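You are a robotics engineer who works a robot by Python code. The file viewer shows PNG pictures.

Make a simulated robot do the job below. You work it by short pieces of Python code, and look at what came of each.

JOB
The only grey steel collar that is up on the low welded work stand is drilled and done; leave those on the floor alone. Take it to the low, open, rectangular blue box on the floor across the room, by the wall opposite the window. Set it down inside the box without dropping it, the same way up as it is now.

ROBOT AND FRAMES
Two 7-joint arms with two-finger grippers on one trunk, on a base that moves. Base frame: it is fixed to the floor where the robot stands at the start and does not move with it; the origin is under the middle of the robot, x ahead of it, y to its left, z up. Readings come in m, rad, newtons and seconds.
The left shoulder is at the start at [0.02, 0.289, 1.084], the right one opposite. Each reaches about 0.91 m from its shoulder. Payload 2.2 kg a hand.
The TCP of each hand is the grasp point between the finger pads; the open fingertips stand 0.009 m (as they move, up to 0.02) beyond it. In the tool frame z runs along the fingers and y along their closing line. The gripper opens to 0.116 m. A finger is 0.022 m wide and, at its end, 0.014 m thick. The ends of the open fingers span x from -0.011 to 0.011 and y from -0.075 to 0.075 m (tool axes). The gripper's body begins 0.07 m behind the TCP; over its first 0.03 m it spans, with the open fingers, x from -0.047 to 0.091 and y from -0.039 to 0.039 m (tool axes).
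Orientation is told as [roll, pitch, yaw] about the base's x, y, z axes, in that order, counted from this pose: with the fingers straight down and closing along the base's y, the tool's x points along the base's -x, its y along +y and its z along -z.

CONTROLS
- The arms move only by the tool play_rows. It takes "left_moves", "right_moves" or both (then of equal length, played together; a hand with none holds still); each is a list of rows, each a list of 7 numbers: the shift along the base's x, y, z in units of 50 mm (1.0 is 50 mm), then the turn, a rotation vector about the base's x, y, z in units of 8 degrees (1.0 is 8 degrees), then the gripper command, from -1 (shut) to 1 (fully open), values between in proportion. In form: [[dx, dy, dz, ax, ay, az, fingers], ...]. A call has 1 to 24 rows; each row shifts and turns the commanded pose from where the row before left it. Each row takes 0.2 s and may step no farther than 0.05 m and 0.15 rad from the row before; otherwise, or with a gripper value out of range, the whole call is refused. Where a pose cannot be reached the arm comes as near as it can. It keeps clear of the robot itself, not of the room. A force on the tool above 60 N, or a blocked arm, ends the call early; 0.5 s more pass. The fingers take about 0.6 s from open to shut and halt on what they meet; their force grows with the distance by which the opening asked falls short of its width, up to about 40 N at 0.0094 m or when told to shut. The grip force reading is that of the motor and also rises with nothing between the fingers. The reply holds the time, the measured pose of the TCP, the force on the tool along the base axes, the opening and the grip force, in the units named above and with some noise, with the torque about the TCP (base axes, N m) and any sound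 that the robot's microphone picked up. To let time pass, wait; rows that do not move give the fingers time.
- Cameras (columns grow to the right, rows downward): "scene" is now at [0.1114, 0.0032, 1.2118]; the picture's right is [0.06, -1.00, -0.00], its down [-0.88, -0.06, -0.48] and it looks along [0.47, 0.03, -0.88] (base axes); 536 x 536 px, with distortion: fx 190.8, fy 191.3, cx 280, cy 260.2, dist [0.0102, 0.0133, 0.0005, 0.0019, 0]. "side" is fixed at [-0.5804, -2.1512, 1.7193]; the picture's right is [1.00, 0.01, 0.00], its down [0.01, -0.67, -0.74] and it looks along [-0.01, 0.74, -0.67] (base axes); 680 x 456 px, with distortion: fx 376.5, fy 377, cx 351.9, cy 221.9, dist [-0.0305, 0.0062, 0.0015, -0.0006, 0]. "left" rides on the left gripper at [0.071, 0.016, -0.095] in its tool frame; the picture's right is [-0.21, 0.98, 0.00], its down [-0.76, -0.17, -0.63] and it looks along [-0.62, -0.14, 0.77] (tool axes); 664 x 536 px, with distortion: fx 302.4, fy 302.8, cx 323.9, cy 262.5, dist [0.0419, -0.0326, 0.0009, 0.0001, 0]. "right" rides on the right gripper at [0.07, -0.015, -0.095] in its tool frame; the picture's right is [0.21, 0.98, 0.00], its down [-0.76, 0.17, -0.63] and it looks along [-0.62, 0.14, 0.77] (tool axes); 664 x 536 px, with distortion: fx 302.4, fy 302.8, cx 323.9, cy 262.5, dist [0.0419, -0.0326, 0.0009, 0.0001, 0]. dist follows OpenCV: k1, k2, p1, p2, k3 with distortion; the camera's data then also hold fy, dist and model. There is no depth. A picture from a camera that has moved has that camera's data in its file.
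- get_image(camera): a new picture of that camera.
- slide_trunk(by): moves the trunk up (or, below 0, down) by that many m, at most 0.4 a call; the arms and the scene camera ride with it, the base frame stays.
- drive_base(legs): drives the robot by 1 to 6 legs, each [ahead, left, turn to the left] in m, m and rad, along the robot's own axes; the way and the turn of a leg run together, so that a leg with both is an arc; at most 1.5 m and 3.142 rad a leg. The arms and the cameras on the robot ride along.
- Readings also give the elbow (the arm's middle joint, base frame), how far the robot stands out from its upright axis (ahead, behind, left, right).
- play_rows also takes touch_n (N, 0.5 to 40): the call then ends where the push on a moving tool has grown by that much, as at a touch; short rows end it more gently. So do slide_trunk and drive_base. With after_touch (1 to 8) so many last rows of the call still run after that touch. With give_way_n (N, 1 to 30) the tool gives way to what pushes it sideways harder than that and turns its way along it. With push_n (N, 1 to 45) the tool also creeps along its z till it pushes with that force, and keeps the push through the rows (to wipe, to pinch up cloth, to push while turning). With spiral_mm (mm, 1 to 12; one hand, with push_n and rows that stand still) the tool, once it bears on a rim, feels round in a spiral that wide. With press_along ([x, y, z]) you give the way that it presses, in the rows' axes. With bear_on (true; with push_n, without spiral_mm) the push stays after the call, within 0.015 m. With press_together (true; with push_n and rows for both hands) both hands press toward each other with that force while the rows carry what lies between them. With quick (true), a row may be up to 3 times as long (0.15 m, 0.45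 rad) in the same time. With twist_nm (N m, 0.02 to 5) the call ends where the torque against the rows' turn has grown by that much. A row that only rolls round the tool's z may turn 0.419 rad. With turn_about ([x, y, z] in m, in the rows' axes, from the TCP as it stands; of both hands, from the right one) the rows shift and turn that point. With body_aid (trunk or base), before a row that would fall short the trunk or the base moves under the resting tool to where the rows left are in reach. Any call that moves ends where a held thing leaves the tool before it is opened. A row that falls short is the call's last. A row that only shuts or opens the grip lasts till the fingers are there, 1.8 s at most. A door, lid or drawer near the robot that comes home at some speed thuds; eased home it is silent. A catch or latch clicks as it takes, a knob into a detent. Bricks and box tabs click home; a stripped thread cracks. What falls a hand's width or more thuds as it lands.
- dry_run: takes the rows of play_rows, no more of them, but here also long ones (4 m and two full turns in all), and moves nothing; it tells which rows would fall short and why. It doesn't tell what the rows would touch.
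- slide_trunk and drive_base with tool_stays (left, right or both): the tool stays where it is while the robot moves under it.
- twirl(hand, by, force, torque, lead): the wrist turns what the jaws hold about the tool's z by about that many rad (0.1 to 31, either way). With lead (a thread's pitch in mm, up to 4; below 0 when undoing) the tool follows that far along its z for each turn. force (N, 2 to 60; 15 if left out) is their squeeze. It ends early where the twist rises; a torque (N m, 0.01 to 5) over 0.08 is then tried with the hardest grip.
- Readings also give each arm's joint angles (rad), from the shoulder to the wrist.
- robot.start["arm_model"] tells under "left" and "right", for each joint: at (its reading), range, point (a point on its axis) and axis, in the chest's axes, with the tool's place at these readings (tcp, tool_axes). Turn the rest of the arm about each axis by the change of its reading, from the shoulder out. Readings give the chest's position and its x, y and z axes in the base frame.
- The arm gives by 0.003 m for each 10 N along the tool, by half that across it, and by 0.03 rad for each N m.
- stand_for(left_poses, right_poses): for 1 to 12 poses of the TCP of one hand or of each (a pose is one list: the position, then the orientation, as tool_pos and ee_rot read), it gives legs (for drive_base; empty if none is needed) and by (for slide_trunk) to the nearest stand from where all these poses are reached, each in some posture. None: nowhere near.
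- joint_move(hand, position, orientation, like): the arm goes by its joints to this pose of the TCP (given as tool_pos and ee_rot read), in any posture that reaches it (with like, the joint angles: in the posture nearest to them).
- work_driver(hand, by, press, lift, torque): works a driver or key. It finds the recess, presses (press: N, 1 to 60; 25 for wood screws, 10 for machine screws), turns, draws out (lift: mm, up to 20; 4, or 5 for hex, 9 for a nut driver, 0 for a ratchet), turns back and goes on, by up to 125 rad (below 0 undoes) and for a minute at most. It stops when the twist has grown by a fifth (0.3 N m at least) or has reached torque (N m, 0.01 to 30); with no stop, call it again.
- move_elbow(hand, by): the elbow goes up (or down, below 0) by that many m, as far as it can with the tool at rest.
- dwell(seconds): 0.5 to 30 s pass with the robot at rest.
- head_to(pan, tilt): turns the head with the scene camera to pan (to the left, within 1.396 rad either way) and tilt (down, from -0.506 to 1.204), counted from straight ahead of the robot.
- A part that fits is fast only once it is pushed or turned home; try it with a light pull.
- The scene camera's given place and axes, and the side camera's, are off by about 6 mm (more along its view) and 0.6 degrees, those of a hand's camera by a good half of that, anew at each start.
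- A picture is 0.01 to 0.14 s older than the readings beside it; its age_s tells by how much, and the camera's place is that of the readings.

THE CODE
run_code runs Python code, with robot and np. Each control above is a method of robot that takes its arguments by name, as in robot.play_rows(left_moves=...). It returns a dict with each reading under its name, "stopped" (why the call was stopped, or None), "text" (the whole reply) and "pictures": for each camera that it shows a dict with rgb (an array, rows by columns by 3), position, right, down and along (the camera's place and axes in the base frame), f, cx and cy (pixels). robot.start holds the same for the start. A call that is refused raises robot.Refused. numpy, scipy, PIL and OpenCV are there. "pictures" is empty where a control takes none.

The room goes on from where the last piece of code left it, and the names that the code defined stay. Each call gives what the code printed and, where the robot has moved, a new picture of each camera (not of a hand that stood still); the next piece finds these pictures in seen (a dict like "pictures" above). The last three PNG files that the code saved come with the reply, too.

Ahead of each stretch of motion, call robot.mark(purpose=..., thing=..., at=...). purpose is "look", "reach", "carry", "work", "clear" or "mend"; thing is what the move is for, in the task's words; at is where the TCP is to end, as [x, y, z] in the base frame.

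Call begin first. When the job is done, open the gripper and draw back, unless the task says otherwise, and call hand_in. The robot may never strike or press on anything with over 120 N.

Request:
begin()

```text
The code runs in /workdir/runs/start0.
clock: 0.0
left_tool_pos: [0.4631, 0.1009, 0.7172]
left_ee_rot: [0.003, 0.001, 0.001]
left_wrist_force: [-0.6, 0.7, 0.5]
left_wrist_torque: [0.02, 0.0, 0.02]
left_width: 0.1145
left_grasp_force: 0.1
left_joint angles: [2.08, -0.23, 0.309, 1.731, -0.456, -0.374, 0.777]
left_elbow: [0.3402, 0.1971, 1.2322]
right_tool_pos: [0.3859, -0.2744, 0.7338]
right_ee_rot: [0.002, -0.001, -0.001]
right_wrist_force: [0.0, 0.6, 0.1]
right_wrist_torque: [-0.01, -0.04, 0.0]
right_width: 0.1147
right_grasp_force: 0.0
right_joint angles: [2.215, -0.04, 0.021, 2.152, 0.145, -0.059, -0.099]
right_elbow: [0.3319, -0.2717, 1.2785]
trunk travel left (down, up): [-0.227, 0.263]
robot x, y, heading: [0.0034, -0.0021, 0.002]
stands out: [0.521, 0.274, 0.357, 0.349]
chest position: [0.0044, -0.0018, 1.0832]
chest axes: [[1.0, 0.0, -0.0044], [0.0, 1.0, 0.0009], [0.0044, -0.0009, 1.0]]
head pan, tilt: [0.063, 1.07]
at 0 s; pictures: scene, right, left, side
```

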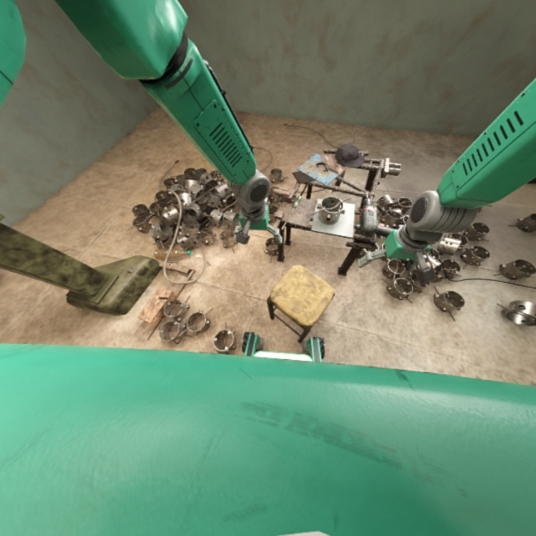

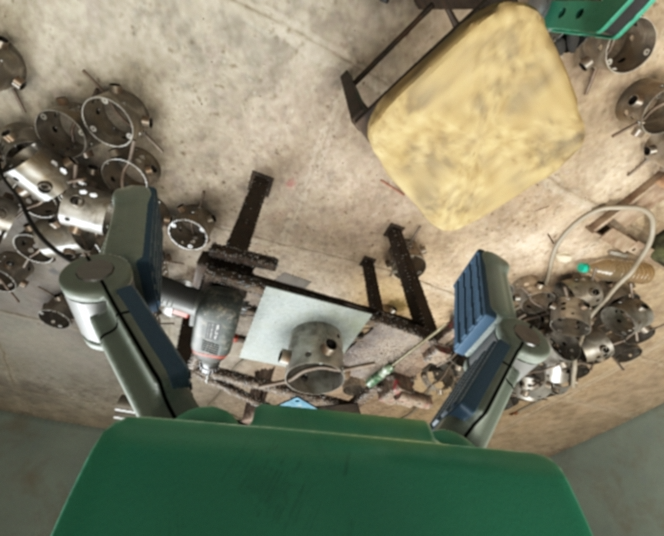

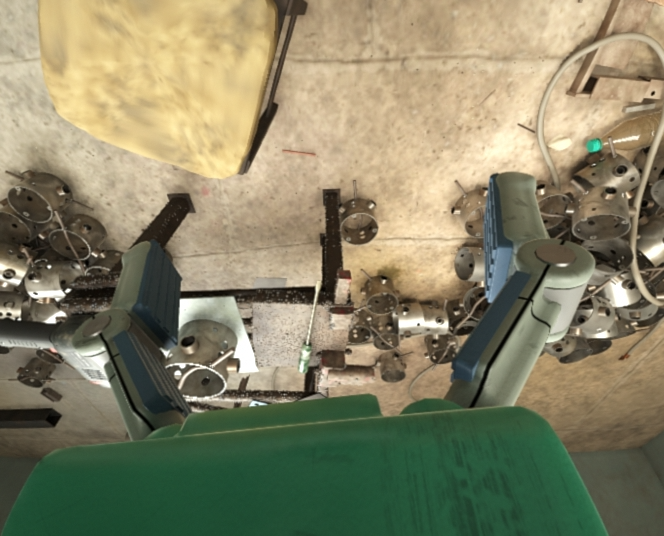

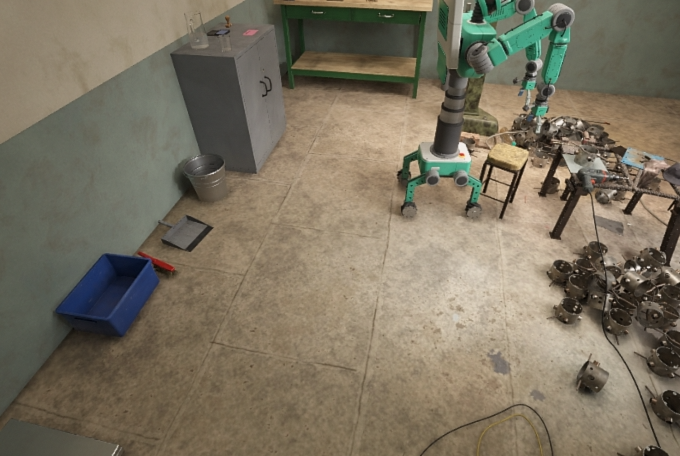

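```python
import cv2, numpy as np
from PIL import Image
S=robot.start
print(S.keys())
for k,v in S['pictures'].items():
    print(k,{a:b for a,b in v.items() if a!='rgb'})
print(S['arm_model'])
def crop(pic,x0,y0,x1,y1,s,name):
    im=pic['rgb'][y0:y1,x0:x1]
    im=cv2.resize(im,None,fx=s,fy=s,interpolation=cv2.INTER_CUBIC)
    Image.fromarray(im).save(name)
P=S['pictures']
crop(P['scene'],260,130,420,290,6,'a.png')
crop(P['right'],220,270,400,420,6,'b.png')
crop(P['left'],130,270,310,420,6,'c.png')
```

```text
dict_keys(['stopped', 'text', 'clock', 'left_tool_pos', 'left_ee_rot', 'left_wrist_force', 'left_wrist_torque', 'left_width', 'left_grasp_force', 'left_joint angles', 'left_elbow', 'right_tool_pos', 'right_ee_rot', 'right_wrist_force', 'right_wrist_torque', 'right_width', 'right_grasp_force', 'right_joint angles', 'right_elbow', 'trunk travel left (down, up)', 'robot x, y, heading', 'stands out', 'chest position', 'chest axes', 'head pan, tilt', 'pictures', 'arm_model'])
scene {'position': array([0.1114, 0.0032, 1.2118]), 'right': array([ 0.0636, -0.998 , -0.0012]), 'down': array([-0.8778, -0.0553, -0.4757]), 'along': array([ 0.4747,  0.0313, -0.8796]), 'f': 190.8, 'cx': 280.0, 'cy': 260.2, 'fy': 191.3, 'dist': array([0.0102, 0.0133, 0.0005, 0.0019, 0.    ]), 'model': 'radial', 'age_s': 0.022}
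right {'position': array([ 0.3152, -0.2899,  0.8276]), 'right': array([-0.2142,  0.9768,  0.0031]), 'down': array([0.7561, 0.1638, 0.6336]), 'along': array([ 0.6184,  0.1381, -0.7736]), 'f': 302.4, 'cx': 323.9, 'cy': 262.5, 'fy': 302.8, 'dist': array([ 0.0419, -0.0326,  0.0009,  0.0001,  0.    ]), 'model': 'radial', 'age_s': 0.039}
left {'position': array([0.3912, 0.1156, 0.8117]), 'right': array([ 0.2146,  0.9767, -0.0017]), 'down': array([ 0.7579, -0.1654,  0.631 ]), 'along': array([ 0.616 , -0.1367, -0.7758]), 'f': 302.4, 'cx': 323.9, 'cy': 262.5, 'fy': 302.8, 'dist': array([ 0.0419, -0.0326,  0.0009,  0.0001,  0.    ]), 'model': 'radial', 'age_s': 0.022}
side {'position': array([-0.5804, -2.1512,  1.7193]), 'right': array([0.9999, 0.0124, 0.    ]), 'down': array([ 0.0083, -0.6712, -0.7412]), 'along': array([-0.0092,  0.7412, -0.6712]), 'f': 376.5, 'cx': 351.9, 'cy': 221.9, 'fy': 377.0, 'dist': array([-0.0305,  0.0062,  0.0015, -0.0006,  0.    ]), 'model': 'radial', 'age_s': 0.02}
{'left': {'at': [2.08043, -0.23073, 0.30875, 1.73119, -0.45501, -0.37333, 0.77685], 'range': [[-1.15192, 2.96706], [-0.40143, 2.56563], [-2.56563, 2.56563], [0.03491, 2.51327], [-2.86234, 2.86234], [-2.00713, 2.00713], [-3.00197, 3.00197]], 'point': [[0.0153, 0.2167, 0.0009], [0.0153, 0.2896, 0.0008], [0.1078, 0.2647, 0.0531], [0.3366, 0.1973, 0.1481], [0.3935, 0.1612, 0.0587], [0.4546, 0.1026, -0.1535], [0.455, 0.1025, -0.2085]], 'axis': [[0.0, -1.0, 0.0009], [-0.4917, 0.0008, 0.8708], [-0.8477, 0.2282, -0.4789], [0.3391, 0.9273, -0.1584], [-0.2673, 0.2564, 0.9289], [-0.701, -0.7131, -0.0048], [-0.0078, 0.0009, 1.0]], 'slides': [False, False, False, False, False, False, False], 'tcp': [0.4562, 0.1024, -0.3611], 'tool_axes': [[-1.0, 0.0001, -0.0078], [0.0001, 1.0, -0.0009], [0.0078, -0.0009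, -1.0]]}, 'right': {'at': [2.21535, -0.03979, 0.02059, 2.15164, 0.14434, -0.06004, -0.09966], 'range': [[-1.15192, 2.96706], [-0.40143, 2.56563], [-2.56563, 2.56563], [0.03491, 2.51327], [-2.86234, 2.86234], [-2.00713, 2.00713], [-3.00197, 3.00197]], 'point': [[0.0153, -0.2146, 0.0013], [0.0153, -0.2876, 0.0014], [0.1022, -0.2831, 0.0673], [0.3239, -0.2722, 0.1962], [0.3624, -0.2714, 0.0911], [0.3778, -0.2727, -0.1369], [0.3783, -0.2727, -0.1919]], 'axis': [[0.0, -1.0, 0.0009], [0.6043, -0.0008, -0.7968], [0.7961, 0.0404, 0.6038], [-0.0441, 0.999, -0.0086], [0.0676, -0.0056, -0.9977], [-0.0997, -0.995, -0.0011], [0.008, 0.0004, -1.0]], 'slides': [False, False, False, False, False, False, False], 'tcp': [0.3795, -0.2727, -0.3445], 'tool_axes': [[-1.0, 0.0003, -0.008], [0.0003, 1.0, 0.0004], [0.008, 0.0004, -1.0]]}}
at 0 s; pictures: a.png, b.png, c.png
```

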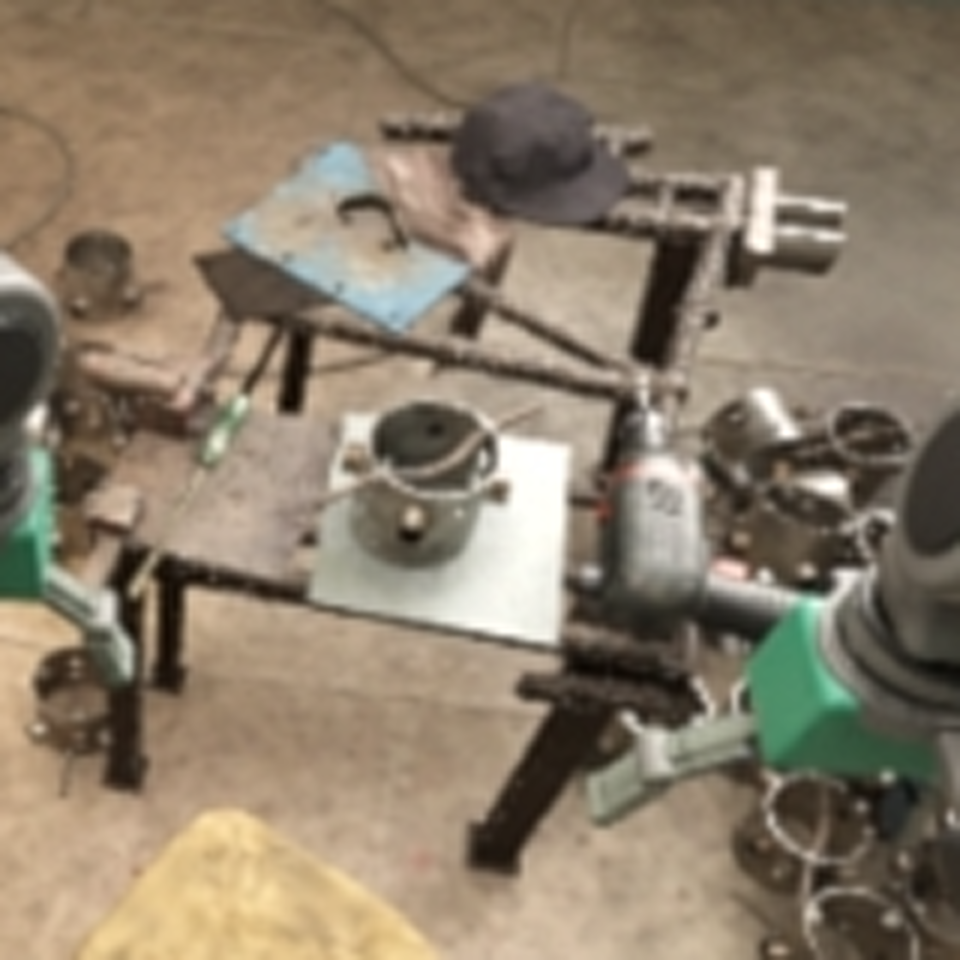

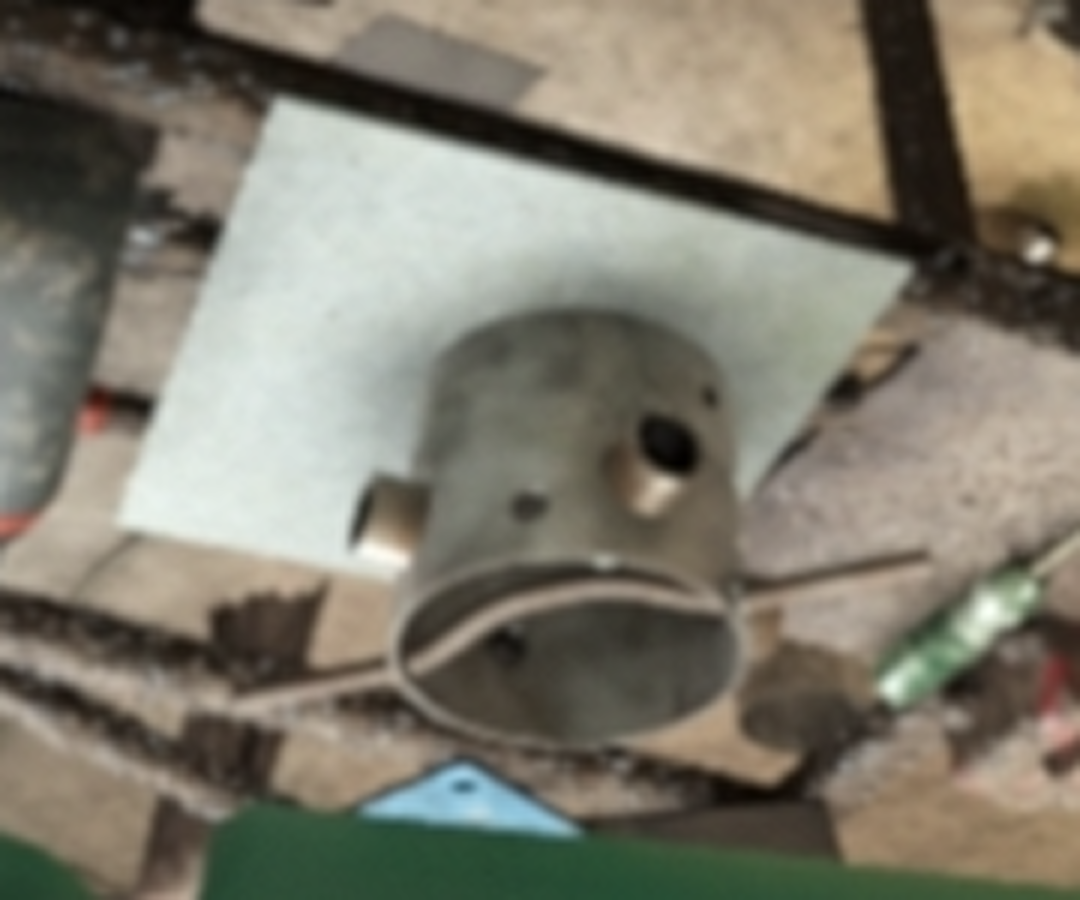

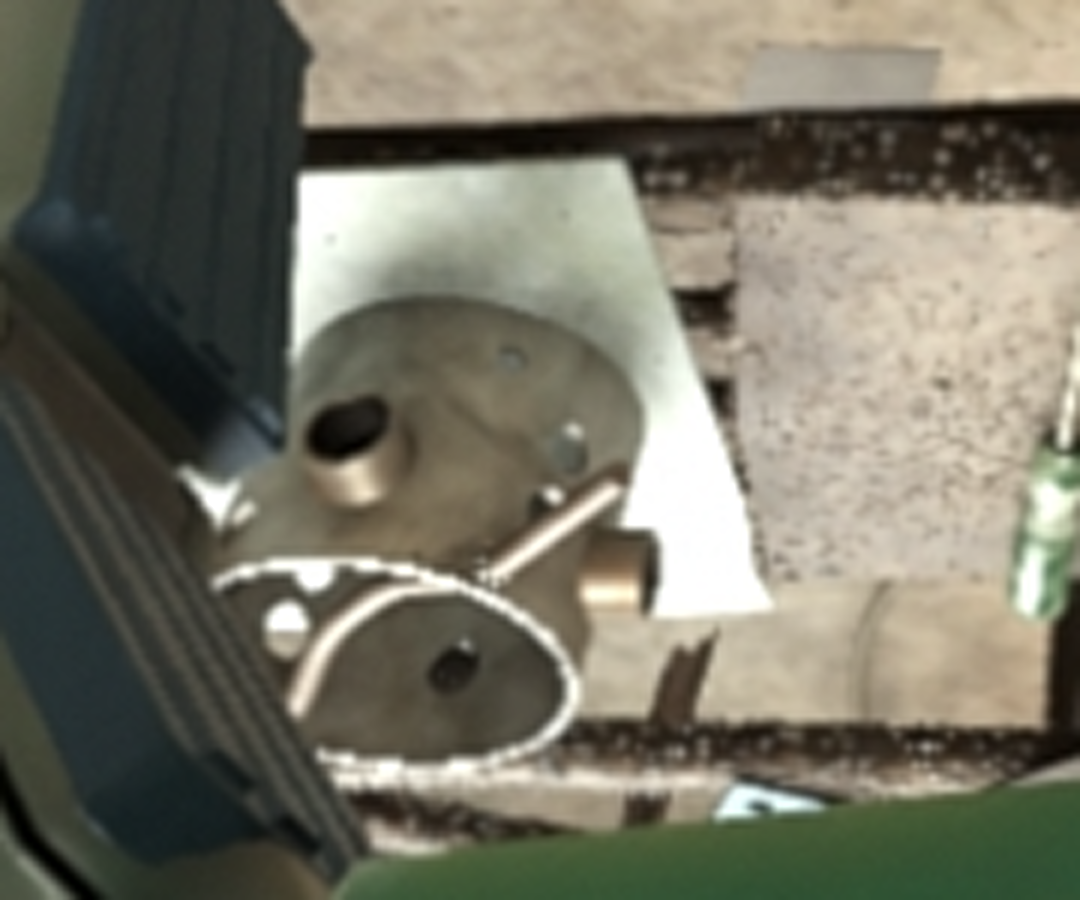

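```python
def KD(p):
    K=np.array([[p['f'],0,p['cx']],[0,p.get('fy',p['f']),p['cy']],[0,0,1.]])
    return K,np.array(p['dist'],float)
def Rm(p): return np.array([p['right'],p['down'],p['along']],float)
def ray(p,u,v):
    K,D=KD(p)
    xy=cv2.undistortPointsIter(np.array([[[u,v]]],float),K,D,None,None,(3,100,1e-9))[0,0]
    d=Rm(p).T@np.array([xy[0],xy[1],1.]); return np.array(p['position'],float),d/np.linalg.norm(d)
def proj(p,X):
    X=np.atleast_2d(np.array(X,float)); K,D=KD(p)
    Xc=(X-p['position'])@Rm(p).T
    uv,_=cv2.projectPoints(Xc,np.zeros(3),np.zeros(3),K,D); return uv[:,0,:]
def onz(p,u,v,z):
    o,d=ray(p,u,v); return o+d*(z-o[2])/d[2]
def tri(obs):
    A=np.zeros((3,3));b=np.zeros(3)
    for p,u,v in obs:
        o,d=ray(p,u,v);M=np.eye(3)-np.outer(d,d);A+=M;b+=M@o
    X=np.linalg.solve(A,b)
    return X,[np.round(proj(p,X)[0]-[u,v],1) for p,u,v in obs]
np.set_printoptions(precision=4,suppress=True)
def cs(x0,y0,s): return lambda a,b:(x0+(a+.5)/s-.5,y0+(b+.5)/s-.5)
A=cs(260,130,6);B=cs(220,270,6);C=cs(130,270,6)
sc,ri,le,si=P['scene'],P['right'],P['left'],P['side']
print('front stub',tri([(sc,*A(410,535)),(ri,*B(668,443)),(le,*C(347,428))]))
print('rod end L',tri([(sc,*A(298,503)),(ri,*B(927,562)),(le,*C(622,482))]))
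print('rod end R',tri([(sc,*A(543,410)),(ri,*B(228,706))]))
print('plate corner',tri([(sc,*A(308,598)),(ri,*B(915,265)),(le,*C(623,157))]))
print('plate corner2',tri([(sc,*A(558,643)),(ri,*B(277,97))]))
print('plate corner3',tri([(sc,*A(570,445)),(ri,*B(118,523))]))
print('plate corner4',tri([(sc,*A(345,413)),(le,*C(773,607))]))
from scipy.optimize import least_squares
rim=[(sc,[A(*q) for q in [(368,450),(385,412),(430,400),(475,415),(497,455),(480,488),(440,498),(395,485)]]),
(ri,[B(*q) for q in [(393,650),(420,600),(500,562),(600,560),(690,578),(740,630),(725,685),(650,733),(560,748),(470,732),(415,697)]]),
(le,[C(*q) for q in [(220,582),(300,564),(400,568),(480,592),(545,640),(572,695),(545,738),(480,762),(400,768),(330,762)]])]
def res(q):
    r=[]
    for p,pts in rim:
        for u,v in pts:
            X=onz(p,u,v,q[2]); r.append(np.hypot(X[0]-q[0],X[1]-q[1])-q[3])
    return r
f=least_squares(res,[0.8,-0.2,0.5,0.05]);print(f.x,np.array(f.fun))
crop(si,30,200,230,360,5,'a.png')
crop(si,380,80,680,300,4,'b.png')
crop(sc,130,130,440,380,4,'c.png')
```

```text
front stub (array([ 0.7327, -0.1834,  0.5135]), [array([ 0.1, -1.6]), array([ 1. , -1.9]), array([-1.5, -2.3])])
rod end L (array([ 0.7436, -0.1011,  0.5334]), [array([ 1.8, -1.8]), array([ 3.6, -1.8]), array([ 1.5, -3.5])])
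rod end R (array([ 0.8318, -0.2901,  0.5493]), [array([ 1. , -0.9]), array([ 2.7, -2.4])])
plate corner (array([ 0.7096, -0.1107,  0.4543]), [array([-0.1, -1.1]), array([ 0.4, -1.7]), array([-1.1, -1.2])])
plate corner2 (array([ 0.6619, -0.306 ,  0.4715]), [array([ 0.5, -0.8]), array([ 1.5, -2.1])])
plate corner3 (array([ 0.8696, -0.3388,  0.4734]), [array([ 0.4, -0.4]), array([ 1. , -0.9])])
plate corner4 (array([ 0.9149, -0.143 ,  0.4611]), [array([-0.5, -1.1]), array([-2. , -2.5])])
[ 0.7908 -0.1971  0.5497  0.0521] [ 0.0024 -0.0071 -0.0115 -0.0096 -0.0026  0.007   0.0099  0.0086  0.0022
  0.0007 -0.0011 -0.005  -0.0039 -0.0063 -0.0077 -0.0036  0.0017  0.0036
  0.0029 -0.0071 -0.0048 -0.0002  0.0028  0.0038  0.0064  0.0068  0.0049
  0.0033  0.0033]
at 0 s; pictures: a.png, b.png, c.png
```

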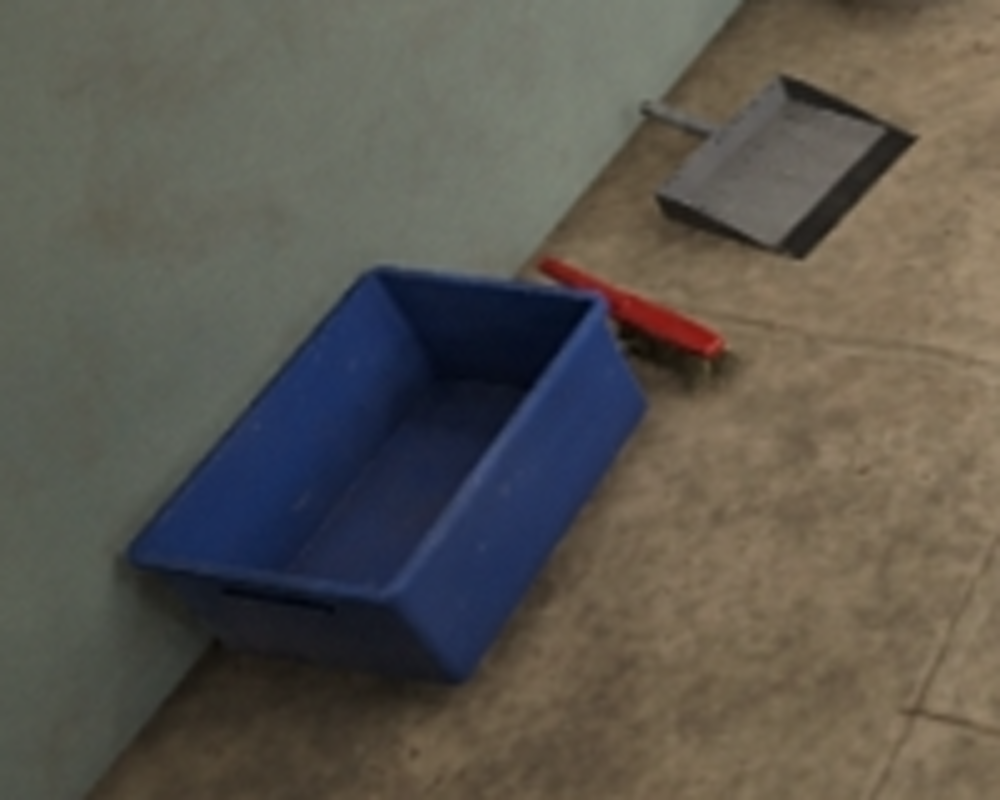

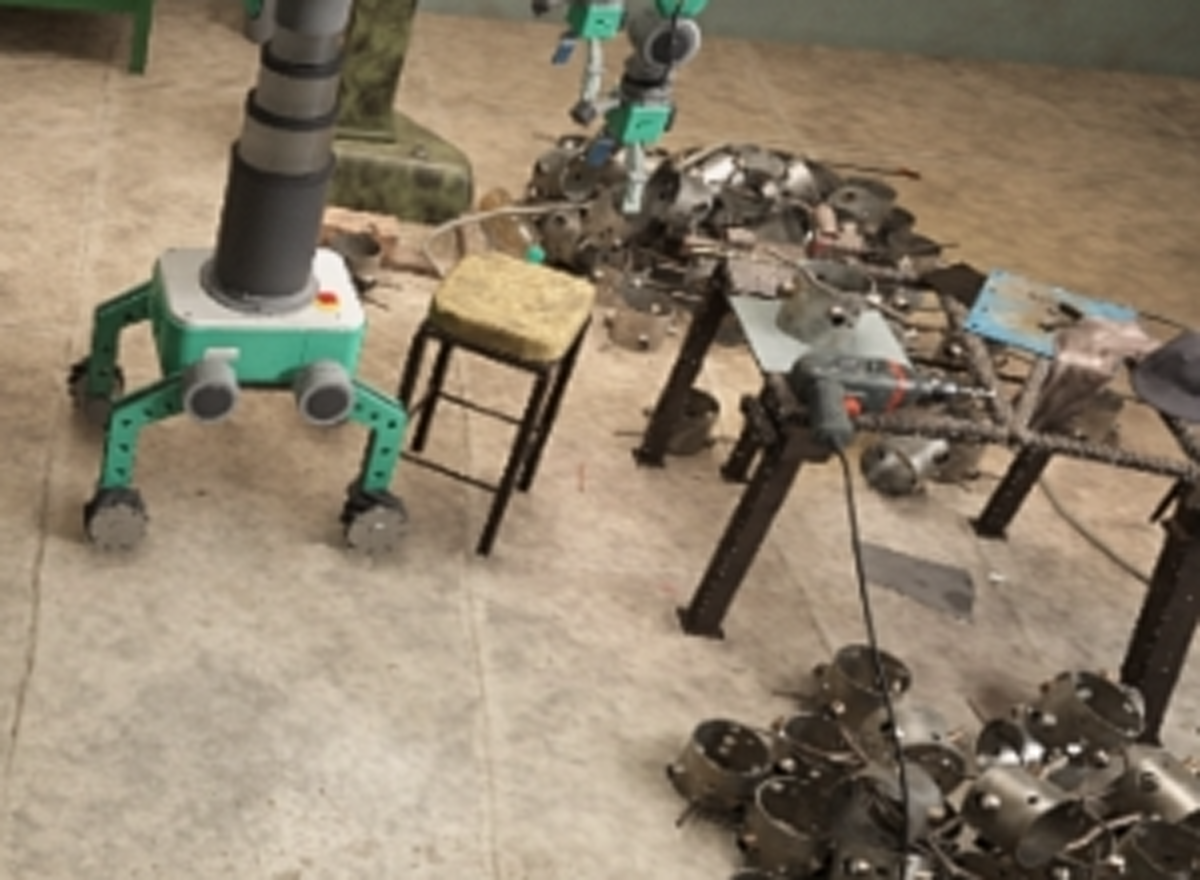

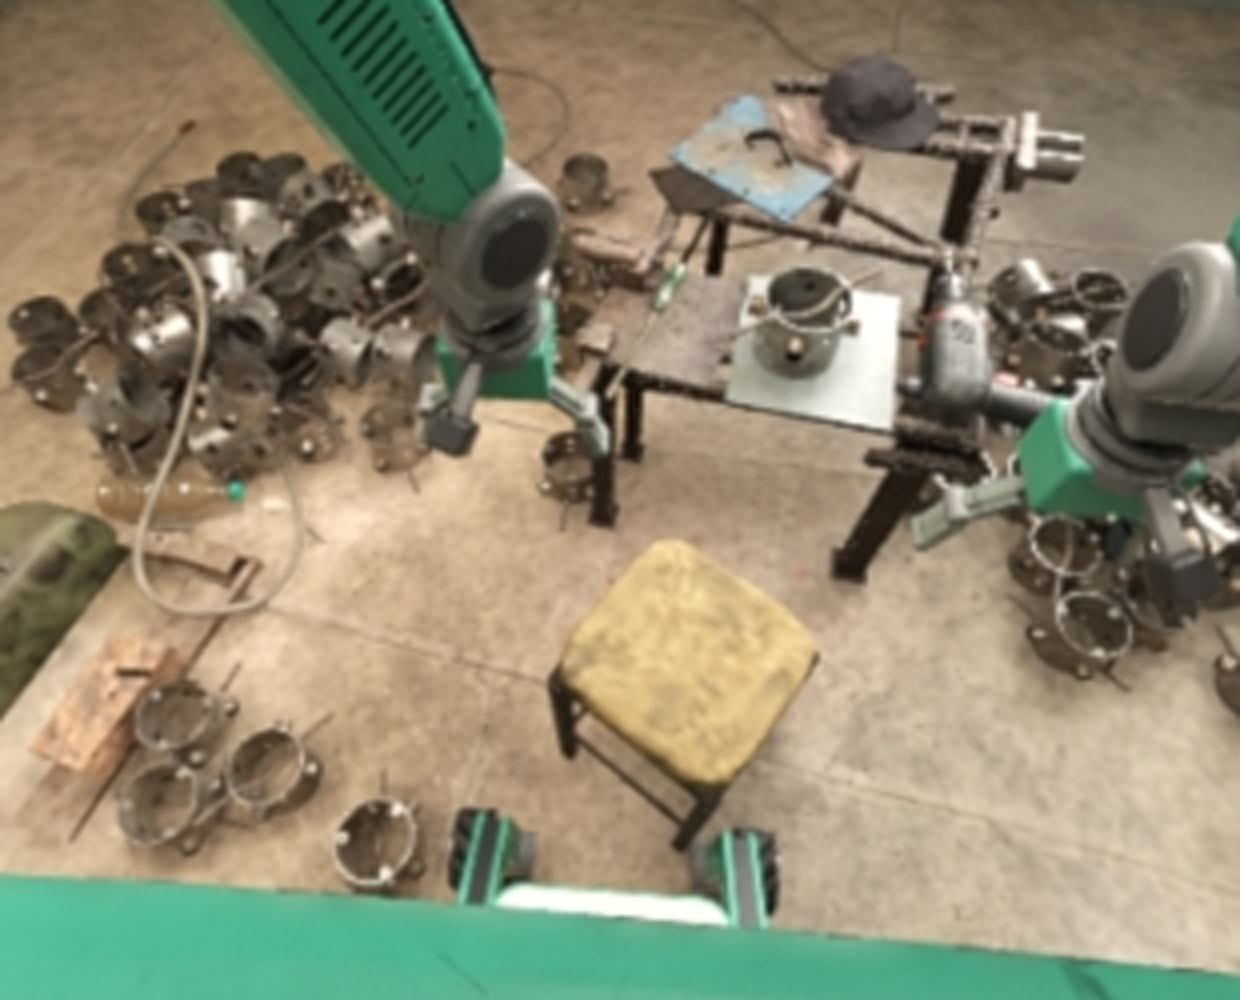

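```python
D=cs(30,200,5);E=cs(380,80,4);F=cs(130,130,4)
print('box bottom',[onz(si,*D(*q),0) for q in [(648,405),(462,684),(218,642),(437,378)]])
for z in (0.13,0.15,0.17,0.19):
    c=np.array([onz(si,*D(*q),z) for q in [(370,264),(608,293),(394,603),(124,560)]])
    print(z,c[:,:2].round(3).tolist(),np.linalg.norm(c-np.roll(c,1,0),axis=1),c.mean(0))
print('wall',[onz(si,*D(*q),0) for q in [(85,798),(745,0)]])
print('brush',[onz(si,*D(*q),0.03) for q in [(542,265),(725,350)]])
print('dustpan',[onz(si,*D(*q),0.0) for q in [(800,258),(916,137)]])
print('stool feet side',[onz(si,*E(*q),0) for q in [(484,553),(523,490),(418,450)]])
print('stool feet scene',[onz(sc,*F(*q),0) for q in [(680,848),(570,755)]])
print('stool top',tri([(si,*E(550,345)),(sc,*F(815,650))]),tri([(si,*E(594,284)),(sc,*F(672,541))]))
print('wheels',[onz(si,*E(*q),0.05) for q in [(115,527),(378,530)]])
print('stand feet',[onz(si,*E(*q),0) for q in [(703,632),(650,460)]],[onz(sc,*F(*q),0) for q in [(850,575),(603,520)]])
print('floor collars',[onz(sc,*F(*q),0.08) for q in [(376,842),(267,768),(1095,625),(1063,545)]])
print('right tcp in side',proj(si,S['right_tool_pos']),E(632,207))
from scipy.spatial.transform import Rotation as Ro
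R0=np.diag([-1.,1,-1])
def Rtool(rpy): return Ro.from_euler('xyz',rpy).as_matrix()@R0
for t in (0,15,20,25,30,35,40,45):
    rpy=[0,-np.radians(t),np.radians(-13)]
    r=robot.stand_for(right_poses=[[0.79,-0.197,0.525]+rpy,[0.79,-0.197,0.60]+rpy])
    print(t,Rtool(rpy)[:,2],r['text'])
```

```text
box bottom [array([-1.7233, -0.7755,  0.    ]), array([-1.7746, -1.1411,  0.    ]), array([-2.0577, -1.0976,  0.    ]), array([-1.9933, -0.739 ,  0.    ])]
0.13 [[-2.048, -0.677], [-1.747, -0.718], [-1.794, -1.13], [-2.096, -1.086]] [0.4119 0.3036 0.4147 0.3055] [-1.9212 -0.9028  0.13  ]
0.15 [[-2.029, -0.695], [-1.733, -0.736], [-1.778, -1.143], [-2.077, -1.099]] [0.4067 0.2998 0.4095 0.3016] [-1.9043 -0.9185  0.15  ]
0.17 [[-2.011, -0.714], [-1.718, -0.754], [-1.763, -1.156], [-2.058, -1.113]] [0.4016 0.296  0.4043 0.2978] [-1.8874 -0.9343  0.17  ]
0.19 [[-1.993, -0.733], [-1.703, -0.772], [-1.748, -1.169], [-2.039, -1.126]] [0.3964 0.2921 0.399  0.2939] [-1.8705 -0.95    0.19  ]
wall [array([-2.0934, -1.2733,  0.    ]), array([-1.8766, -0.0239,  0.    ])]
brush [array([-1.9225, -0.5829,  0.03  ]), array([-1.6438, -0.7161,  0.03  ])]
dustpan [array([-1.6221, -0.5387,  0.    ]), array([-1.539 , -0.3145, -0.    ])]
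stool feet side [array([ 0.4252, -0.1974,  0.    ]), array([ 0.5458, -0.0233,  0.    ]), array([0.3828, 0.0924, 0.    ])]
stool feet scene [array([ 0.2334, -0.1023,  0.    ]), array([0.3546, 0.0693, 0.    ])]
stool top (array([ 0.4014, -0.2075,  0.4328]), [array([-1.5,  0.2]), array([ 0.5, -1.9])]) (array([ 0.5167, -0.0523,  0.446 ]), [array([-1.6,  0.4]), array([ 0.5, -2.1])])
wheels [array([-0.2193, -0.1961,  0.05  ]), array([ 0.23  , -0.1976,  0.05  ])]
stand feet [array([ 0.7339, -0.3879,  0.    ]), array([0.8129, 0.0697, 0.    ])] [array([ 0.6891, -0.3904,  0.    ]), array([0.7703, 0.0439, 0.    ])]
floor collars [array([0.2063, 0.3213, 0.08  ]), array([0.2935, 0.4974, 0.08  ]), array([ 0.5898, -0.734 ,  0.08  ]), array([ 0.7279, -0.7163,  0.08  ])]
right tcp in side [[532.3126 126.8698]] (537.625, 131.375)
0 [ 0.  0. -1.] legs: [[0.375, 0.3, 0.0]]
by: 0.0
15 [ 0.2522 -0.0582 -0.9659] legs: [[0.0, 0.0, 1.047]]
by: -0.1
20 [ 0.3333 -0.0769 -0.9397] legs: [[0.0, 0.0, 1.047]]
by: -0.1
25 [ 0.4118 -0.0951 -0.9063] legs: [[0.0, 0.0, 1.047]]
by: -0.1
30 [ 0.4872 -0.1125 -0.866 ] legs: [[0.0, 0.15, 0.0], [0.0, 0.0, 0.524]]
by: -0.2
35 [ 0.5589 -0.129  -0.8192] legs: [[0.0, 0.15, 0.0], [0.0, 0.0, 0.524]]
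by: -0.2
40 [ 0.6263 -0.1446 -0.766 ] legs: [[0.0, 0.0, 1.047]]
by: 0.0
45 [ 0.689  -0.1591 -0.7071] legs: [[0.0, 0.0, 1.047]]
by: 0.0
at 0 s; pictures: scene, side
```

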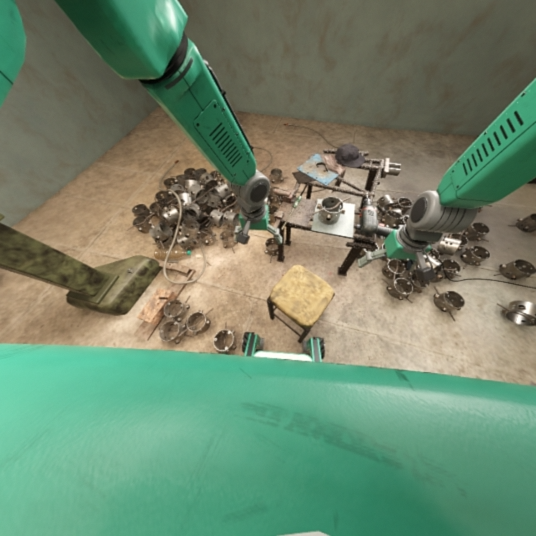

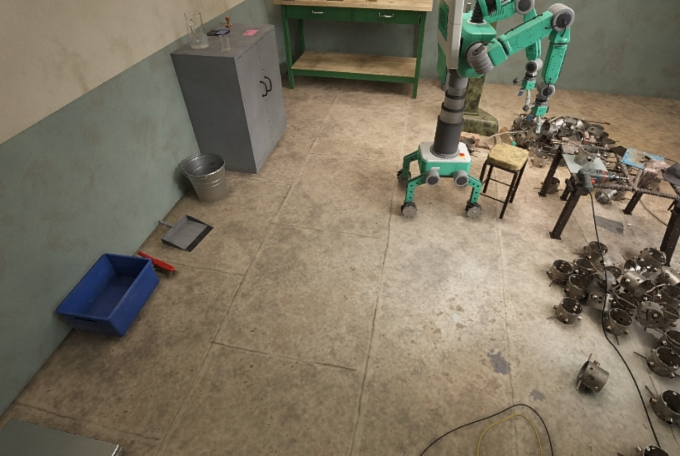

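```python
def rowto(p0,R0_,p1,R1,g):
    rv=Ro.from_matrix(R1@R0_.T).as_rotvec()
    return list((np.array(p1)-p0)/0.05)+list(np.degrees(rv)/8)+[g]
p0=np.array(S['right_tool_pos']);Rr=Rtool(S['right_ee_rot'])
for t in (30,35,40,45,50,55,60):
    rpy=[0,-np.radians(t),np.radians(-13)]
    r=robot.dry_run(right_moves=[rowto(p0,Rr,[0.79,-0.197,0.525],Rtool(rpy),1)])
    print(t,r['text'])
AM=S['arm_model']
for h in AM:
    pt=np.array(AM[h]['point']);print(h,np.linalg.norm(pt[3]-pt[1]),np.linalg.norm(pt[5]-pt[3]),np.linalg.norm(AM[h]['tcp']-pt[5]))
def fk(h,q):
    m=AM[h];pts=np.array(m['point']+[m['tcp']],float);ax=np.array(m['axis'],float);R=np.array(m['tool_axes']).T
    for i in range(7):
        Q=Ro.from_rotvec(ax[i]/np.linalg.norm(ax[i])*(q[i]-m['at'][i])).as_matrix()
        pts[i+1:]=(pts[i+1:]-pts[i])@Q.T+pts[i];ax[i+1:]=ax[i+1:]@Q.T;R=Q@R
    return pts,R
for e in (0.035,0.2,0.3,0.4,0.5,0.6,0.8,1.0):
    q=np.array(AM['right']['at']);q[3]=e;pts,_=fk('right',q);print(e,np.linalg.norm(pts[5]-pts[1]))
```

```text
30 right hand would fall short: row 1 (row 1: the arm is stretched; short by 0.082 m and 0.087 rad; the last pose is in reach with the trunk moved by -0.2 m; with body_aid the robot looks for a place from which the rows are in reach)
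35 right hand would fall short: row 1 (row 1: the arm is stretched; short by 0.074 m and 0.105 rad; the last pose is in reach with the trunk moved by -0.2 m; with body_aid the robot looks for a place from which the rows are in reach)
40 right hand would fall short: row 1 (row 1: the arm is stretched; short by 0.067 m and 0.105 rad; the last pose is in reach with the trunk moved by -0.15 m; with body_aid the robot looks for a place from which the rows are in reach)
45 right hand would fall short: row 1 (row 1: the arm is stretched; short by 0.061 m and 0.105 rad; the last pose is in reach with the trunk moved by -0.15 m; with body_aid the robot looks for a place from which the rows are in reach)
50 right hand would fall short: row 1 (row 1: the arm is stretched; short by 0.057 m and 0.105 rad; the last pose is in reach with the trunk moved by -0.15 m; with body_aid the robot looks for a place from which the rows are in reach)
55 right hand would fall short: row 1 (row 1: the arm is stretched; short by 0.055 m and 0.122 rad; the last pose is in reach with the trunk moved by -0.1 m; with body_aid the robot looks for a place from which the rows are in reach)
60 right hand would fall short: row 1 (row 1: the arm is stretched; short by 0.054 m and 0.122 rad; the last pose is in reach with the trunk moved by -0.1 m; with body_aid the robot looks for a place from which the rows are in reach)
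left 0.3653084587030528 0.3374235468961821 0.20760626194794798
right 0.3652645068987678 0.33743306002820767 0.20760696038427998
0.035 0.7008922752334011
0.2 0.7026570399145804
0.3 0.7014034310741765
0.4 0.6983994511969112
0.5 0.6936526446552086
0.6 0.6871749341404755
0.8 0.6690962046073414
1.0 0.6443448902496194
at 0 s; pictures: scene, side
```

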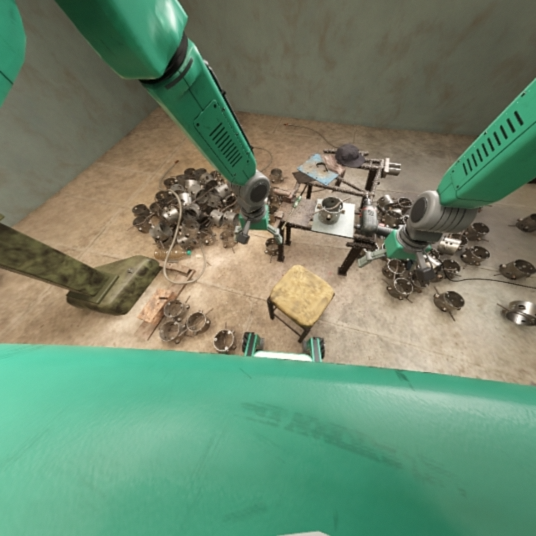

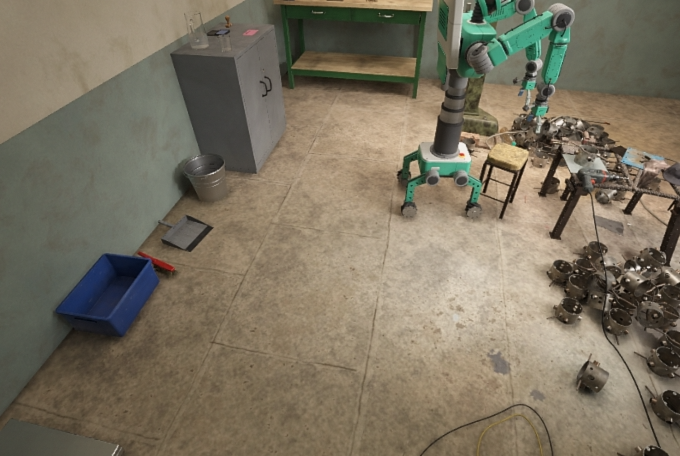

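```python
def ortho(p,z,xr,yr,res=0.001):
    xs=np.arange(xr[1],xr[0],-res);ys=np.arange(yr[1],yr[0],-res)
    X,Y=np.meshgrid(xs,ys,indexing='ij');W=np.stack([X.ravel(),Y.ravel(),np.full(X.size,z)],1)
    uv=proj(p,W).reshape(*X.shape,2).astype(np.float32)
    return cv2.remap(p['rgb'],uv[...,0],uv[...,1],cv2.INTER_CUBIC)
for z in np.arange(0.40,0.50,0.01):
    a=ortho(ri,z,(0.31,0.45),(-0.13,0.0)).astype(np.float32).mean(2);b=ortho(le,z,(0.30,0.46),(-0.13,0.0)).astype(np.float32).mean(2)
    a-=cv2.GaussianBlur(a,(0,0),12);b-=cv2.GaussianBlur(b,(0,0),12)
    print(round(z,2),cv2.matchTemplate(b,a,cv2.TM_CCOEFF_NORMED).max())
Image.fromarray(np.hstack([ortho(p,0.44,(0.2,0.6),(-0.28,0.2)) for p in (sc,ri,le)])).save('a.png')
Image.fromarray(np.hstack([ortho(p,0.55,(0.64,0.94),(-0.33,-0.07),0.0005) for p in (sc,ri,le)])).save('b.png')
print('right stub',tri([(sc,*A(508,492)),(ri,*B(358,513))]))
print('left stub',tri([(sc,*A(347,456)),(le,*C(650,572))]))
print('front stub',tri([(ri,*B(668,443)),(le,*C(347,428))]))
print('rod end L',tri([(ri,*B(927,562)),(le,*C(622,482))]))
print('plate',tri([(ri,*B(915,265)),(le,*C(623,157))]))
rim0=rim;rim=rim0[1:];f=least_squares(res,[0.8,-0.2,0.5,0.05]);print(f.x)
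```

```text
0.4 0.05729277
0.41 0.018004833
0.42 0.018976705
0.43 0.21502434
0.44 0.09500601
0.45 0.011577225
0.46 0.047782503
0.47 0.09190611
0.48 0.07703585
0.49 0.11372412
right stub (array([ 0.7693, -0.2638,  0.5224]), [array([ 0.8, -0.9]), array([ 2.2, -2.4])])
left stub (array([ 0.8134, -0.1339,  0.5112]), [array([-0.5, -1.2]), array([-2.1, -3.1])])
front stub (array([ 0.7384, -0.1838,  0.5135]), [array([0. , 0.1]), array([ 0. , -0.1])])
rod end L (array([ 0.7496, -0.1058,  0.5343]), [array([-0. ,  0.3]), array([ 0. , -0.3])])
plate (array([ 0.7131, -0.1102,  0.4545]), [array([ 0.1, -0.3]), array([0. , 0.3])])
[ 0.8053 -0.1993  0.5432  0.0524]
at 0 s; pictures: a.png, b.png
```

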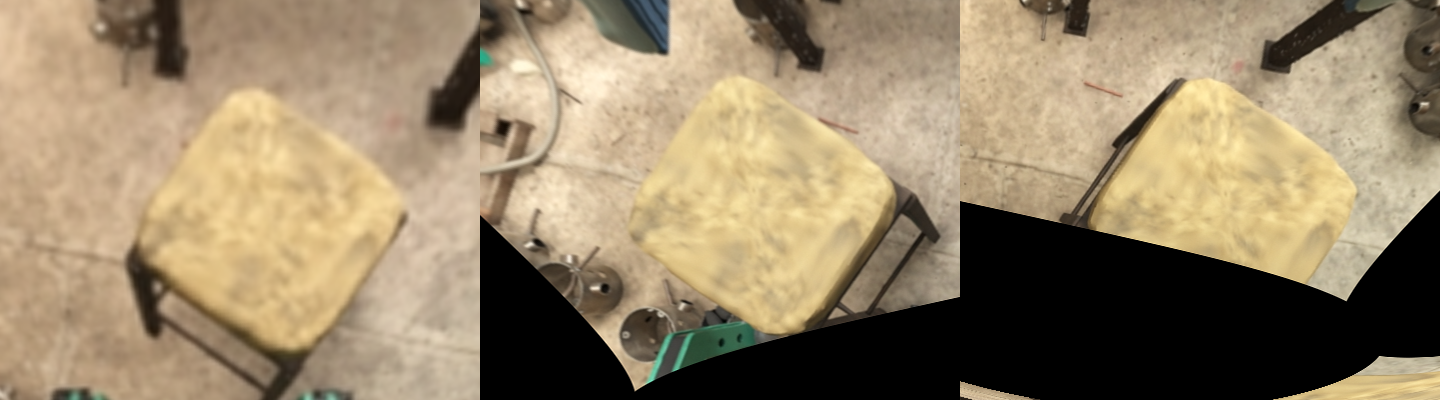

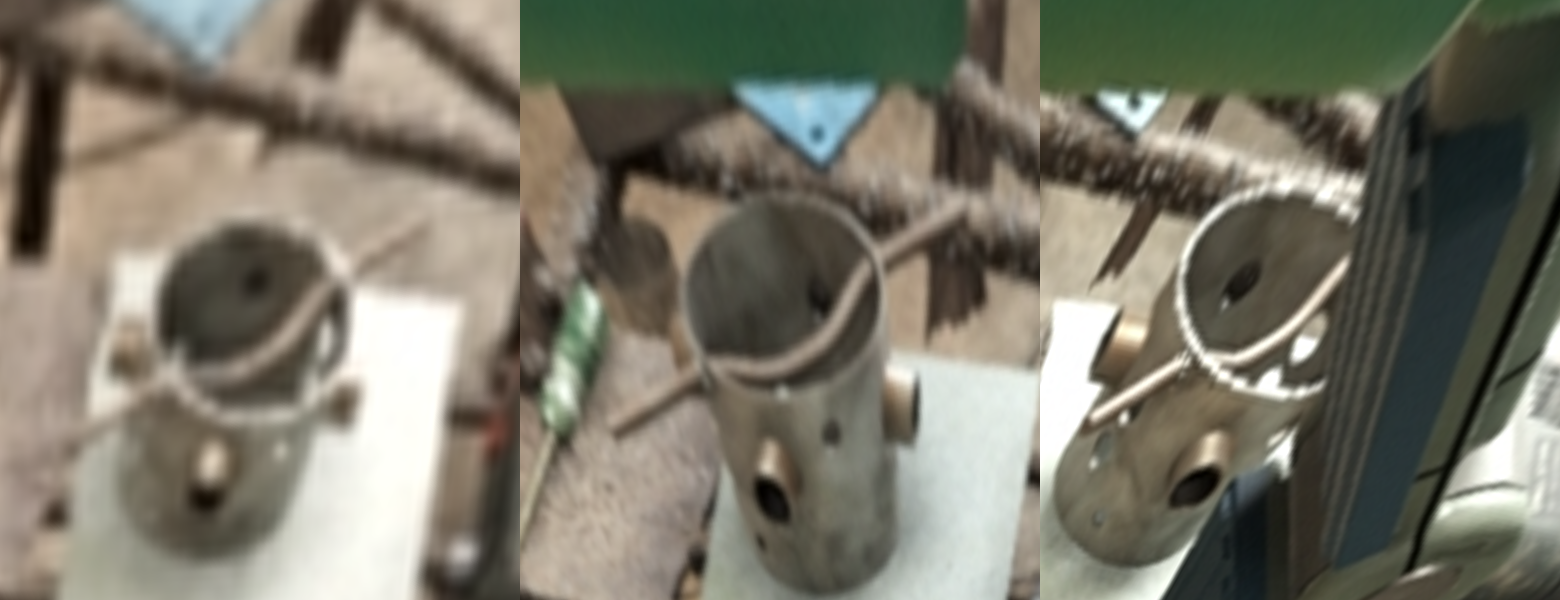

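```python
def arc(pose,leg,n=30):
    x,y,h=pose;out=[]
    for t in np.linspace(0,1,n+1)[1:]:
        th=leg[2]*t
        V=np.eye(2)*t if abs(leg[2])<1e-6 else np.array([[np.sin(th),np.cos(th)-1],[1-np.cos(th),np.sin(th)]])/leg[2]
        d=R2(h)@V@np.array(leg[:2]);out.append([x+d[0],y+d[1],h+th])
    return np.array(out)
def R2(h): return np.array([[np.cos(h),-np.sin(h)],[np.sin(h),np.cos(h)]])
def legto(a,b):
    th=b[2]-a[2];d=R2(a[2]).T@(np.array(b[:2])-a[:2])
    V=np.eye(2) if abs(th)<1e-6 else np.array([[np.sin(th),np.cos(th)-1],[1-np.cos(th),np.sin(th)]])/th
    v=np.linalg.solve(V,d);return [float(v[0]),float(v[1]),float(th)]
def clear(path,obs):
    out={}
    for n,(x,y,r) in obs.items():
        ds=[]
        for p in path:
            q=np.abs(R2(p[2]).T@(np.array([x,y])-p[:2]))-[0.28,0.24]
            ds.append(np.linalg.norm(np.maximum(q,0))+min(q.max(),0)-r)
        out[n]=np.round(ds,2)[::4].tolist()
    return out
obs={'stool1':(0.25,-0.10,0.02),'stool2':(0.42,-0.21,0.02),'stool3':(0.37,0.08,0.02),'col1':(0.22,0.32,0.07),'col2':(0.6,-0.73,0.11),'stand':(0.63,-0.42,0.03)}
a=np.array(S['robot x, y, heading']);w1=np.array([-0.17,-0.30,-0.15]);w2=np.array([0.05,-0.43,-0.75])
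l1=legto(a,w1);l2=legto(w1,w2);print(l1,l2)
path=np.vstack([arc(a,l1),arc(w1,l2)])
for k,v in clear(path,obs).items():print(k,v)
im=ortho(si,0,(-0.7,1.0),(-1.3,0.6),0.002).copy()
def px(x,y): return (int((0.6-y)/0.002),int((1.0-x)/0.002))
for p in path[::3]:
    for sx in (1,-1):
        for sy in (1,-1):
            c=p[:2]+R2(p[2])@[0.225*sx,0.2*sy];cv2.circle(im,px(*c),27,(255,0,0),1)
for x,y,r in obs.values():cv2.circle(im,px(x,y),int(r/0.002),(0,0,255),2)
Image.fromarray(im).save('a.png')
crop(le,90,220,230,370,7,'b.png');crop(le,450,160,590,320,7,'c.png')
```

```text
[-0.15104632655295527, -0.3102031501752146, -0.152] [0.2585040307350615, -0.02168958871823819, -0.6]
stool1 [-0.05, -0.03, -0.01, 0.01, 0.03, 0.05, 0.07, 0.08, 0.06, 0.05, 0.08, 0.09, 0.11, 0.12, 0.12]
stool2 [0.12, 0.15, 0.17, 0.19, 0.21, 0.23, 0.25, 0.27, 0.23, 0.18, 0.13, 0.1, 0.1, 0.12, 0.14]
stool3 [0.07, 0.09, 0.11, 0.12, 0.14, 0.18, 0.22, 0.26, 0.26, 0.27, 0.29, 0.31, 0.32, 0.33, 0.33]
col1 [0.02, 0.07, 0.12, 0.16, 0.21, 0.26, 0.3, 0.35, 0.38, 0.4, 0.41, 0.41, 0.4, 0.39, 0.38]
col2 [0.47, 0.44, 0.43, 0.42, 0.41, 0.41, 0.42, 0.44, 0.43, 0.41, 0.39, 0.36, 0.33, 0.29, 0.25]
stand [0.36, 0.37, 0.38, 0.4, 0.43, 0.45, 0.47, 0.49, 0.47, 0.43, 0.38, 0.33, 0.28, 0.24, 0.2]
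at 0 s; pictures: a.png, b.png, c.png
```

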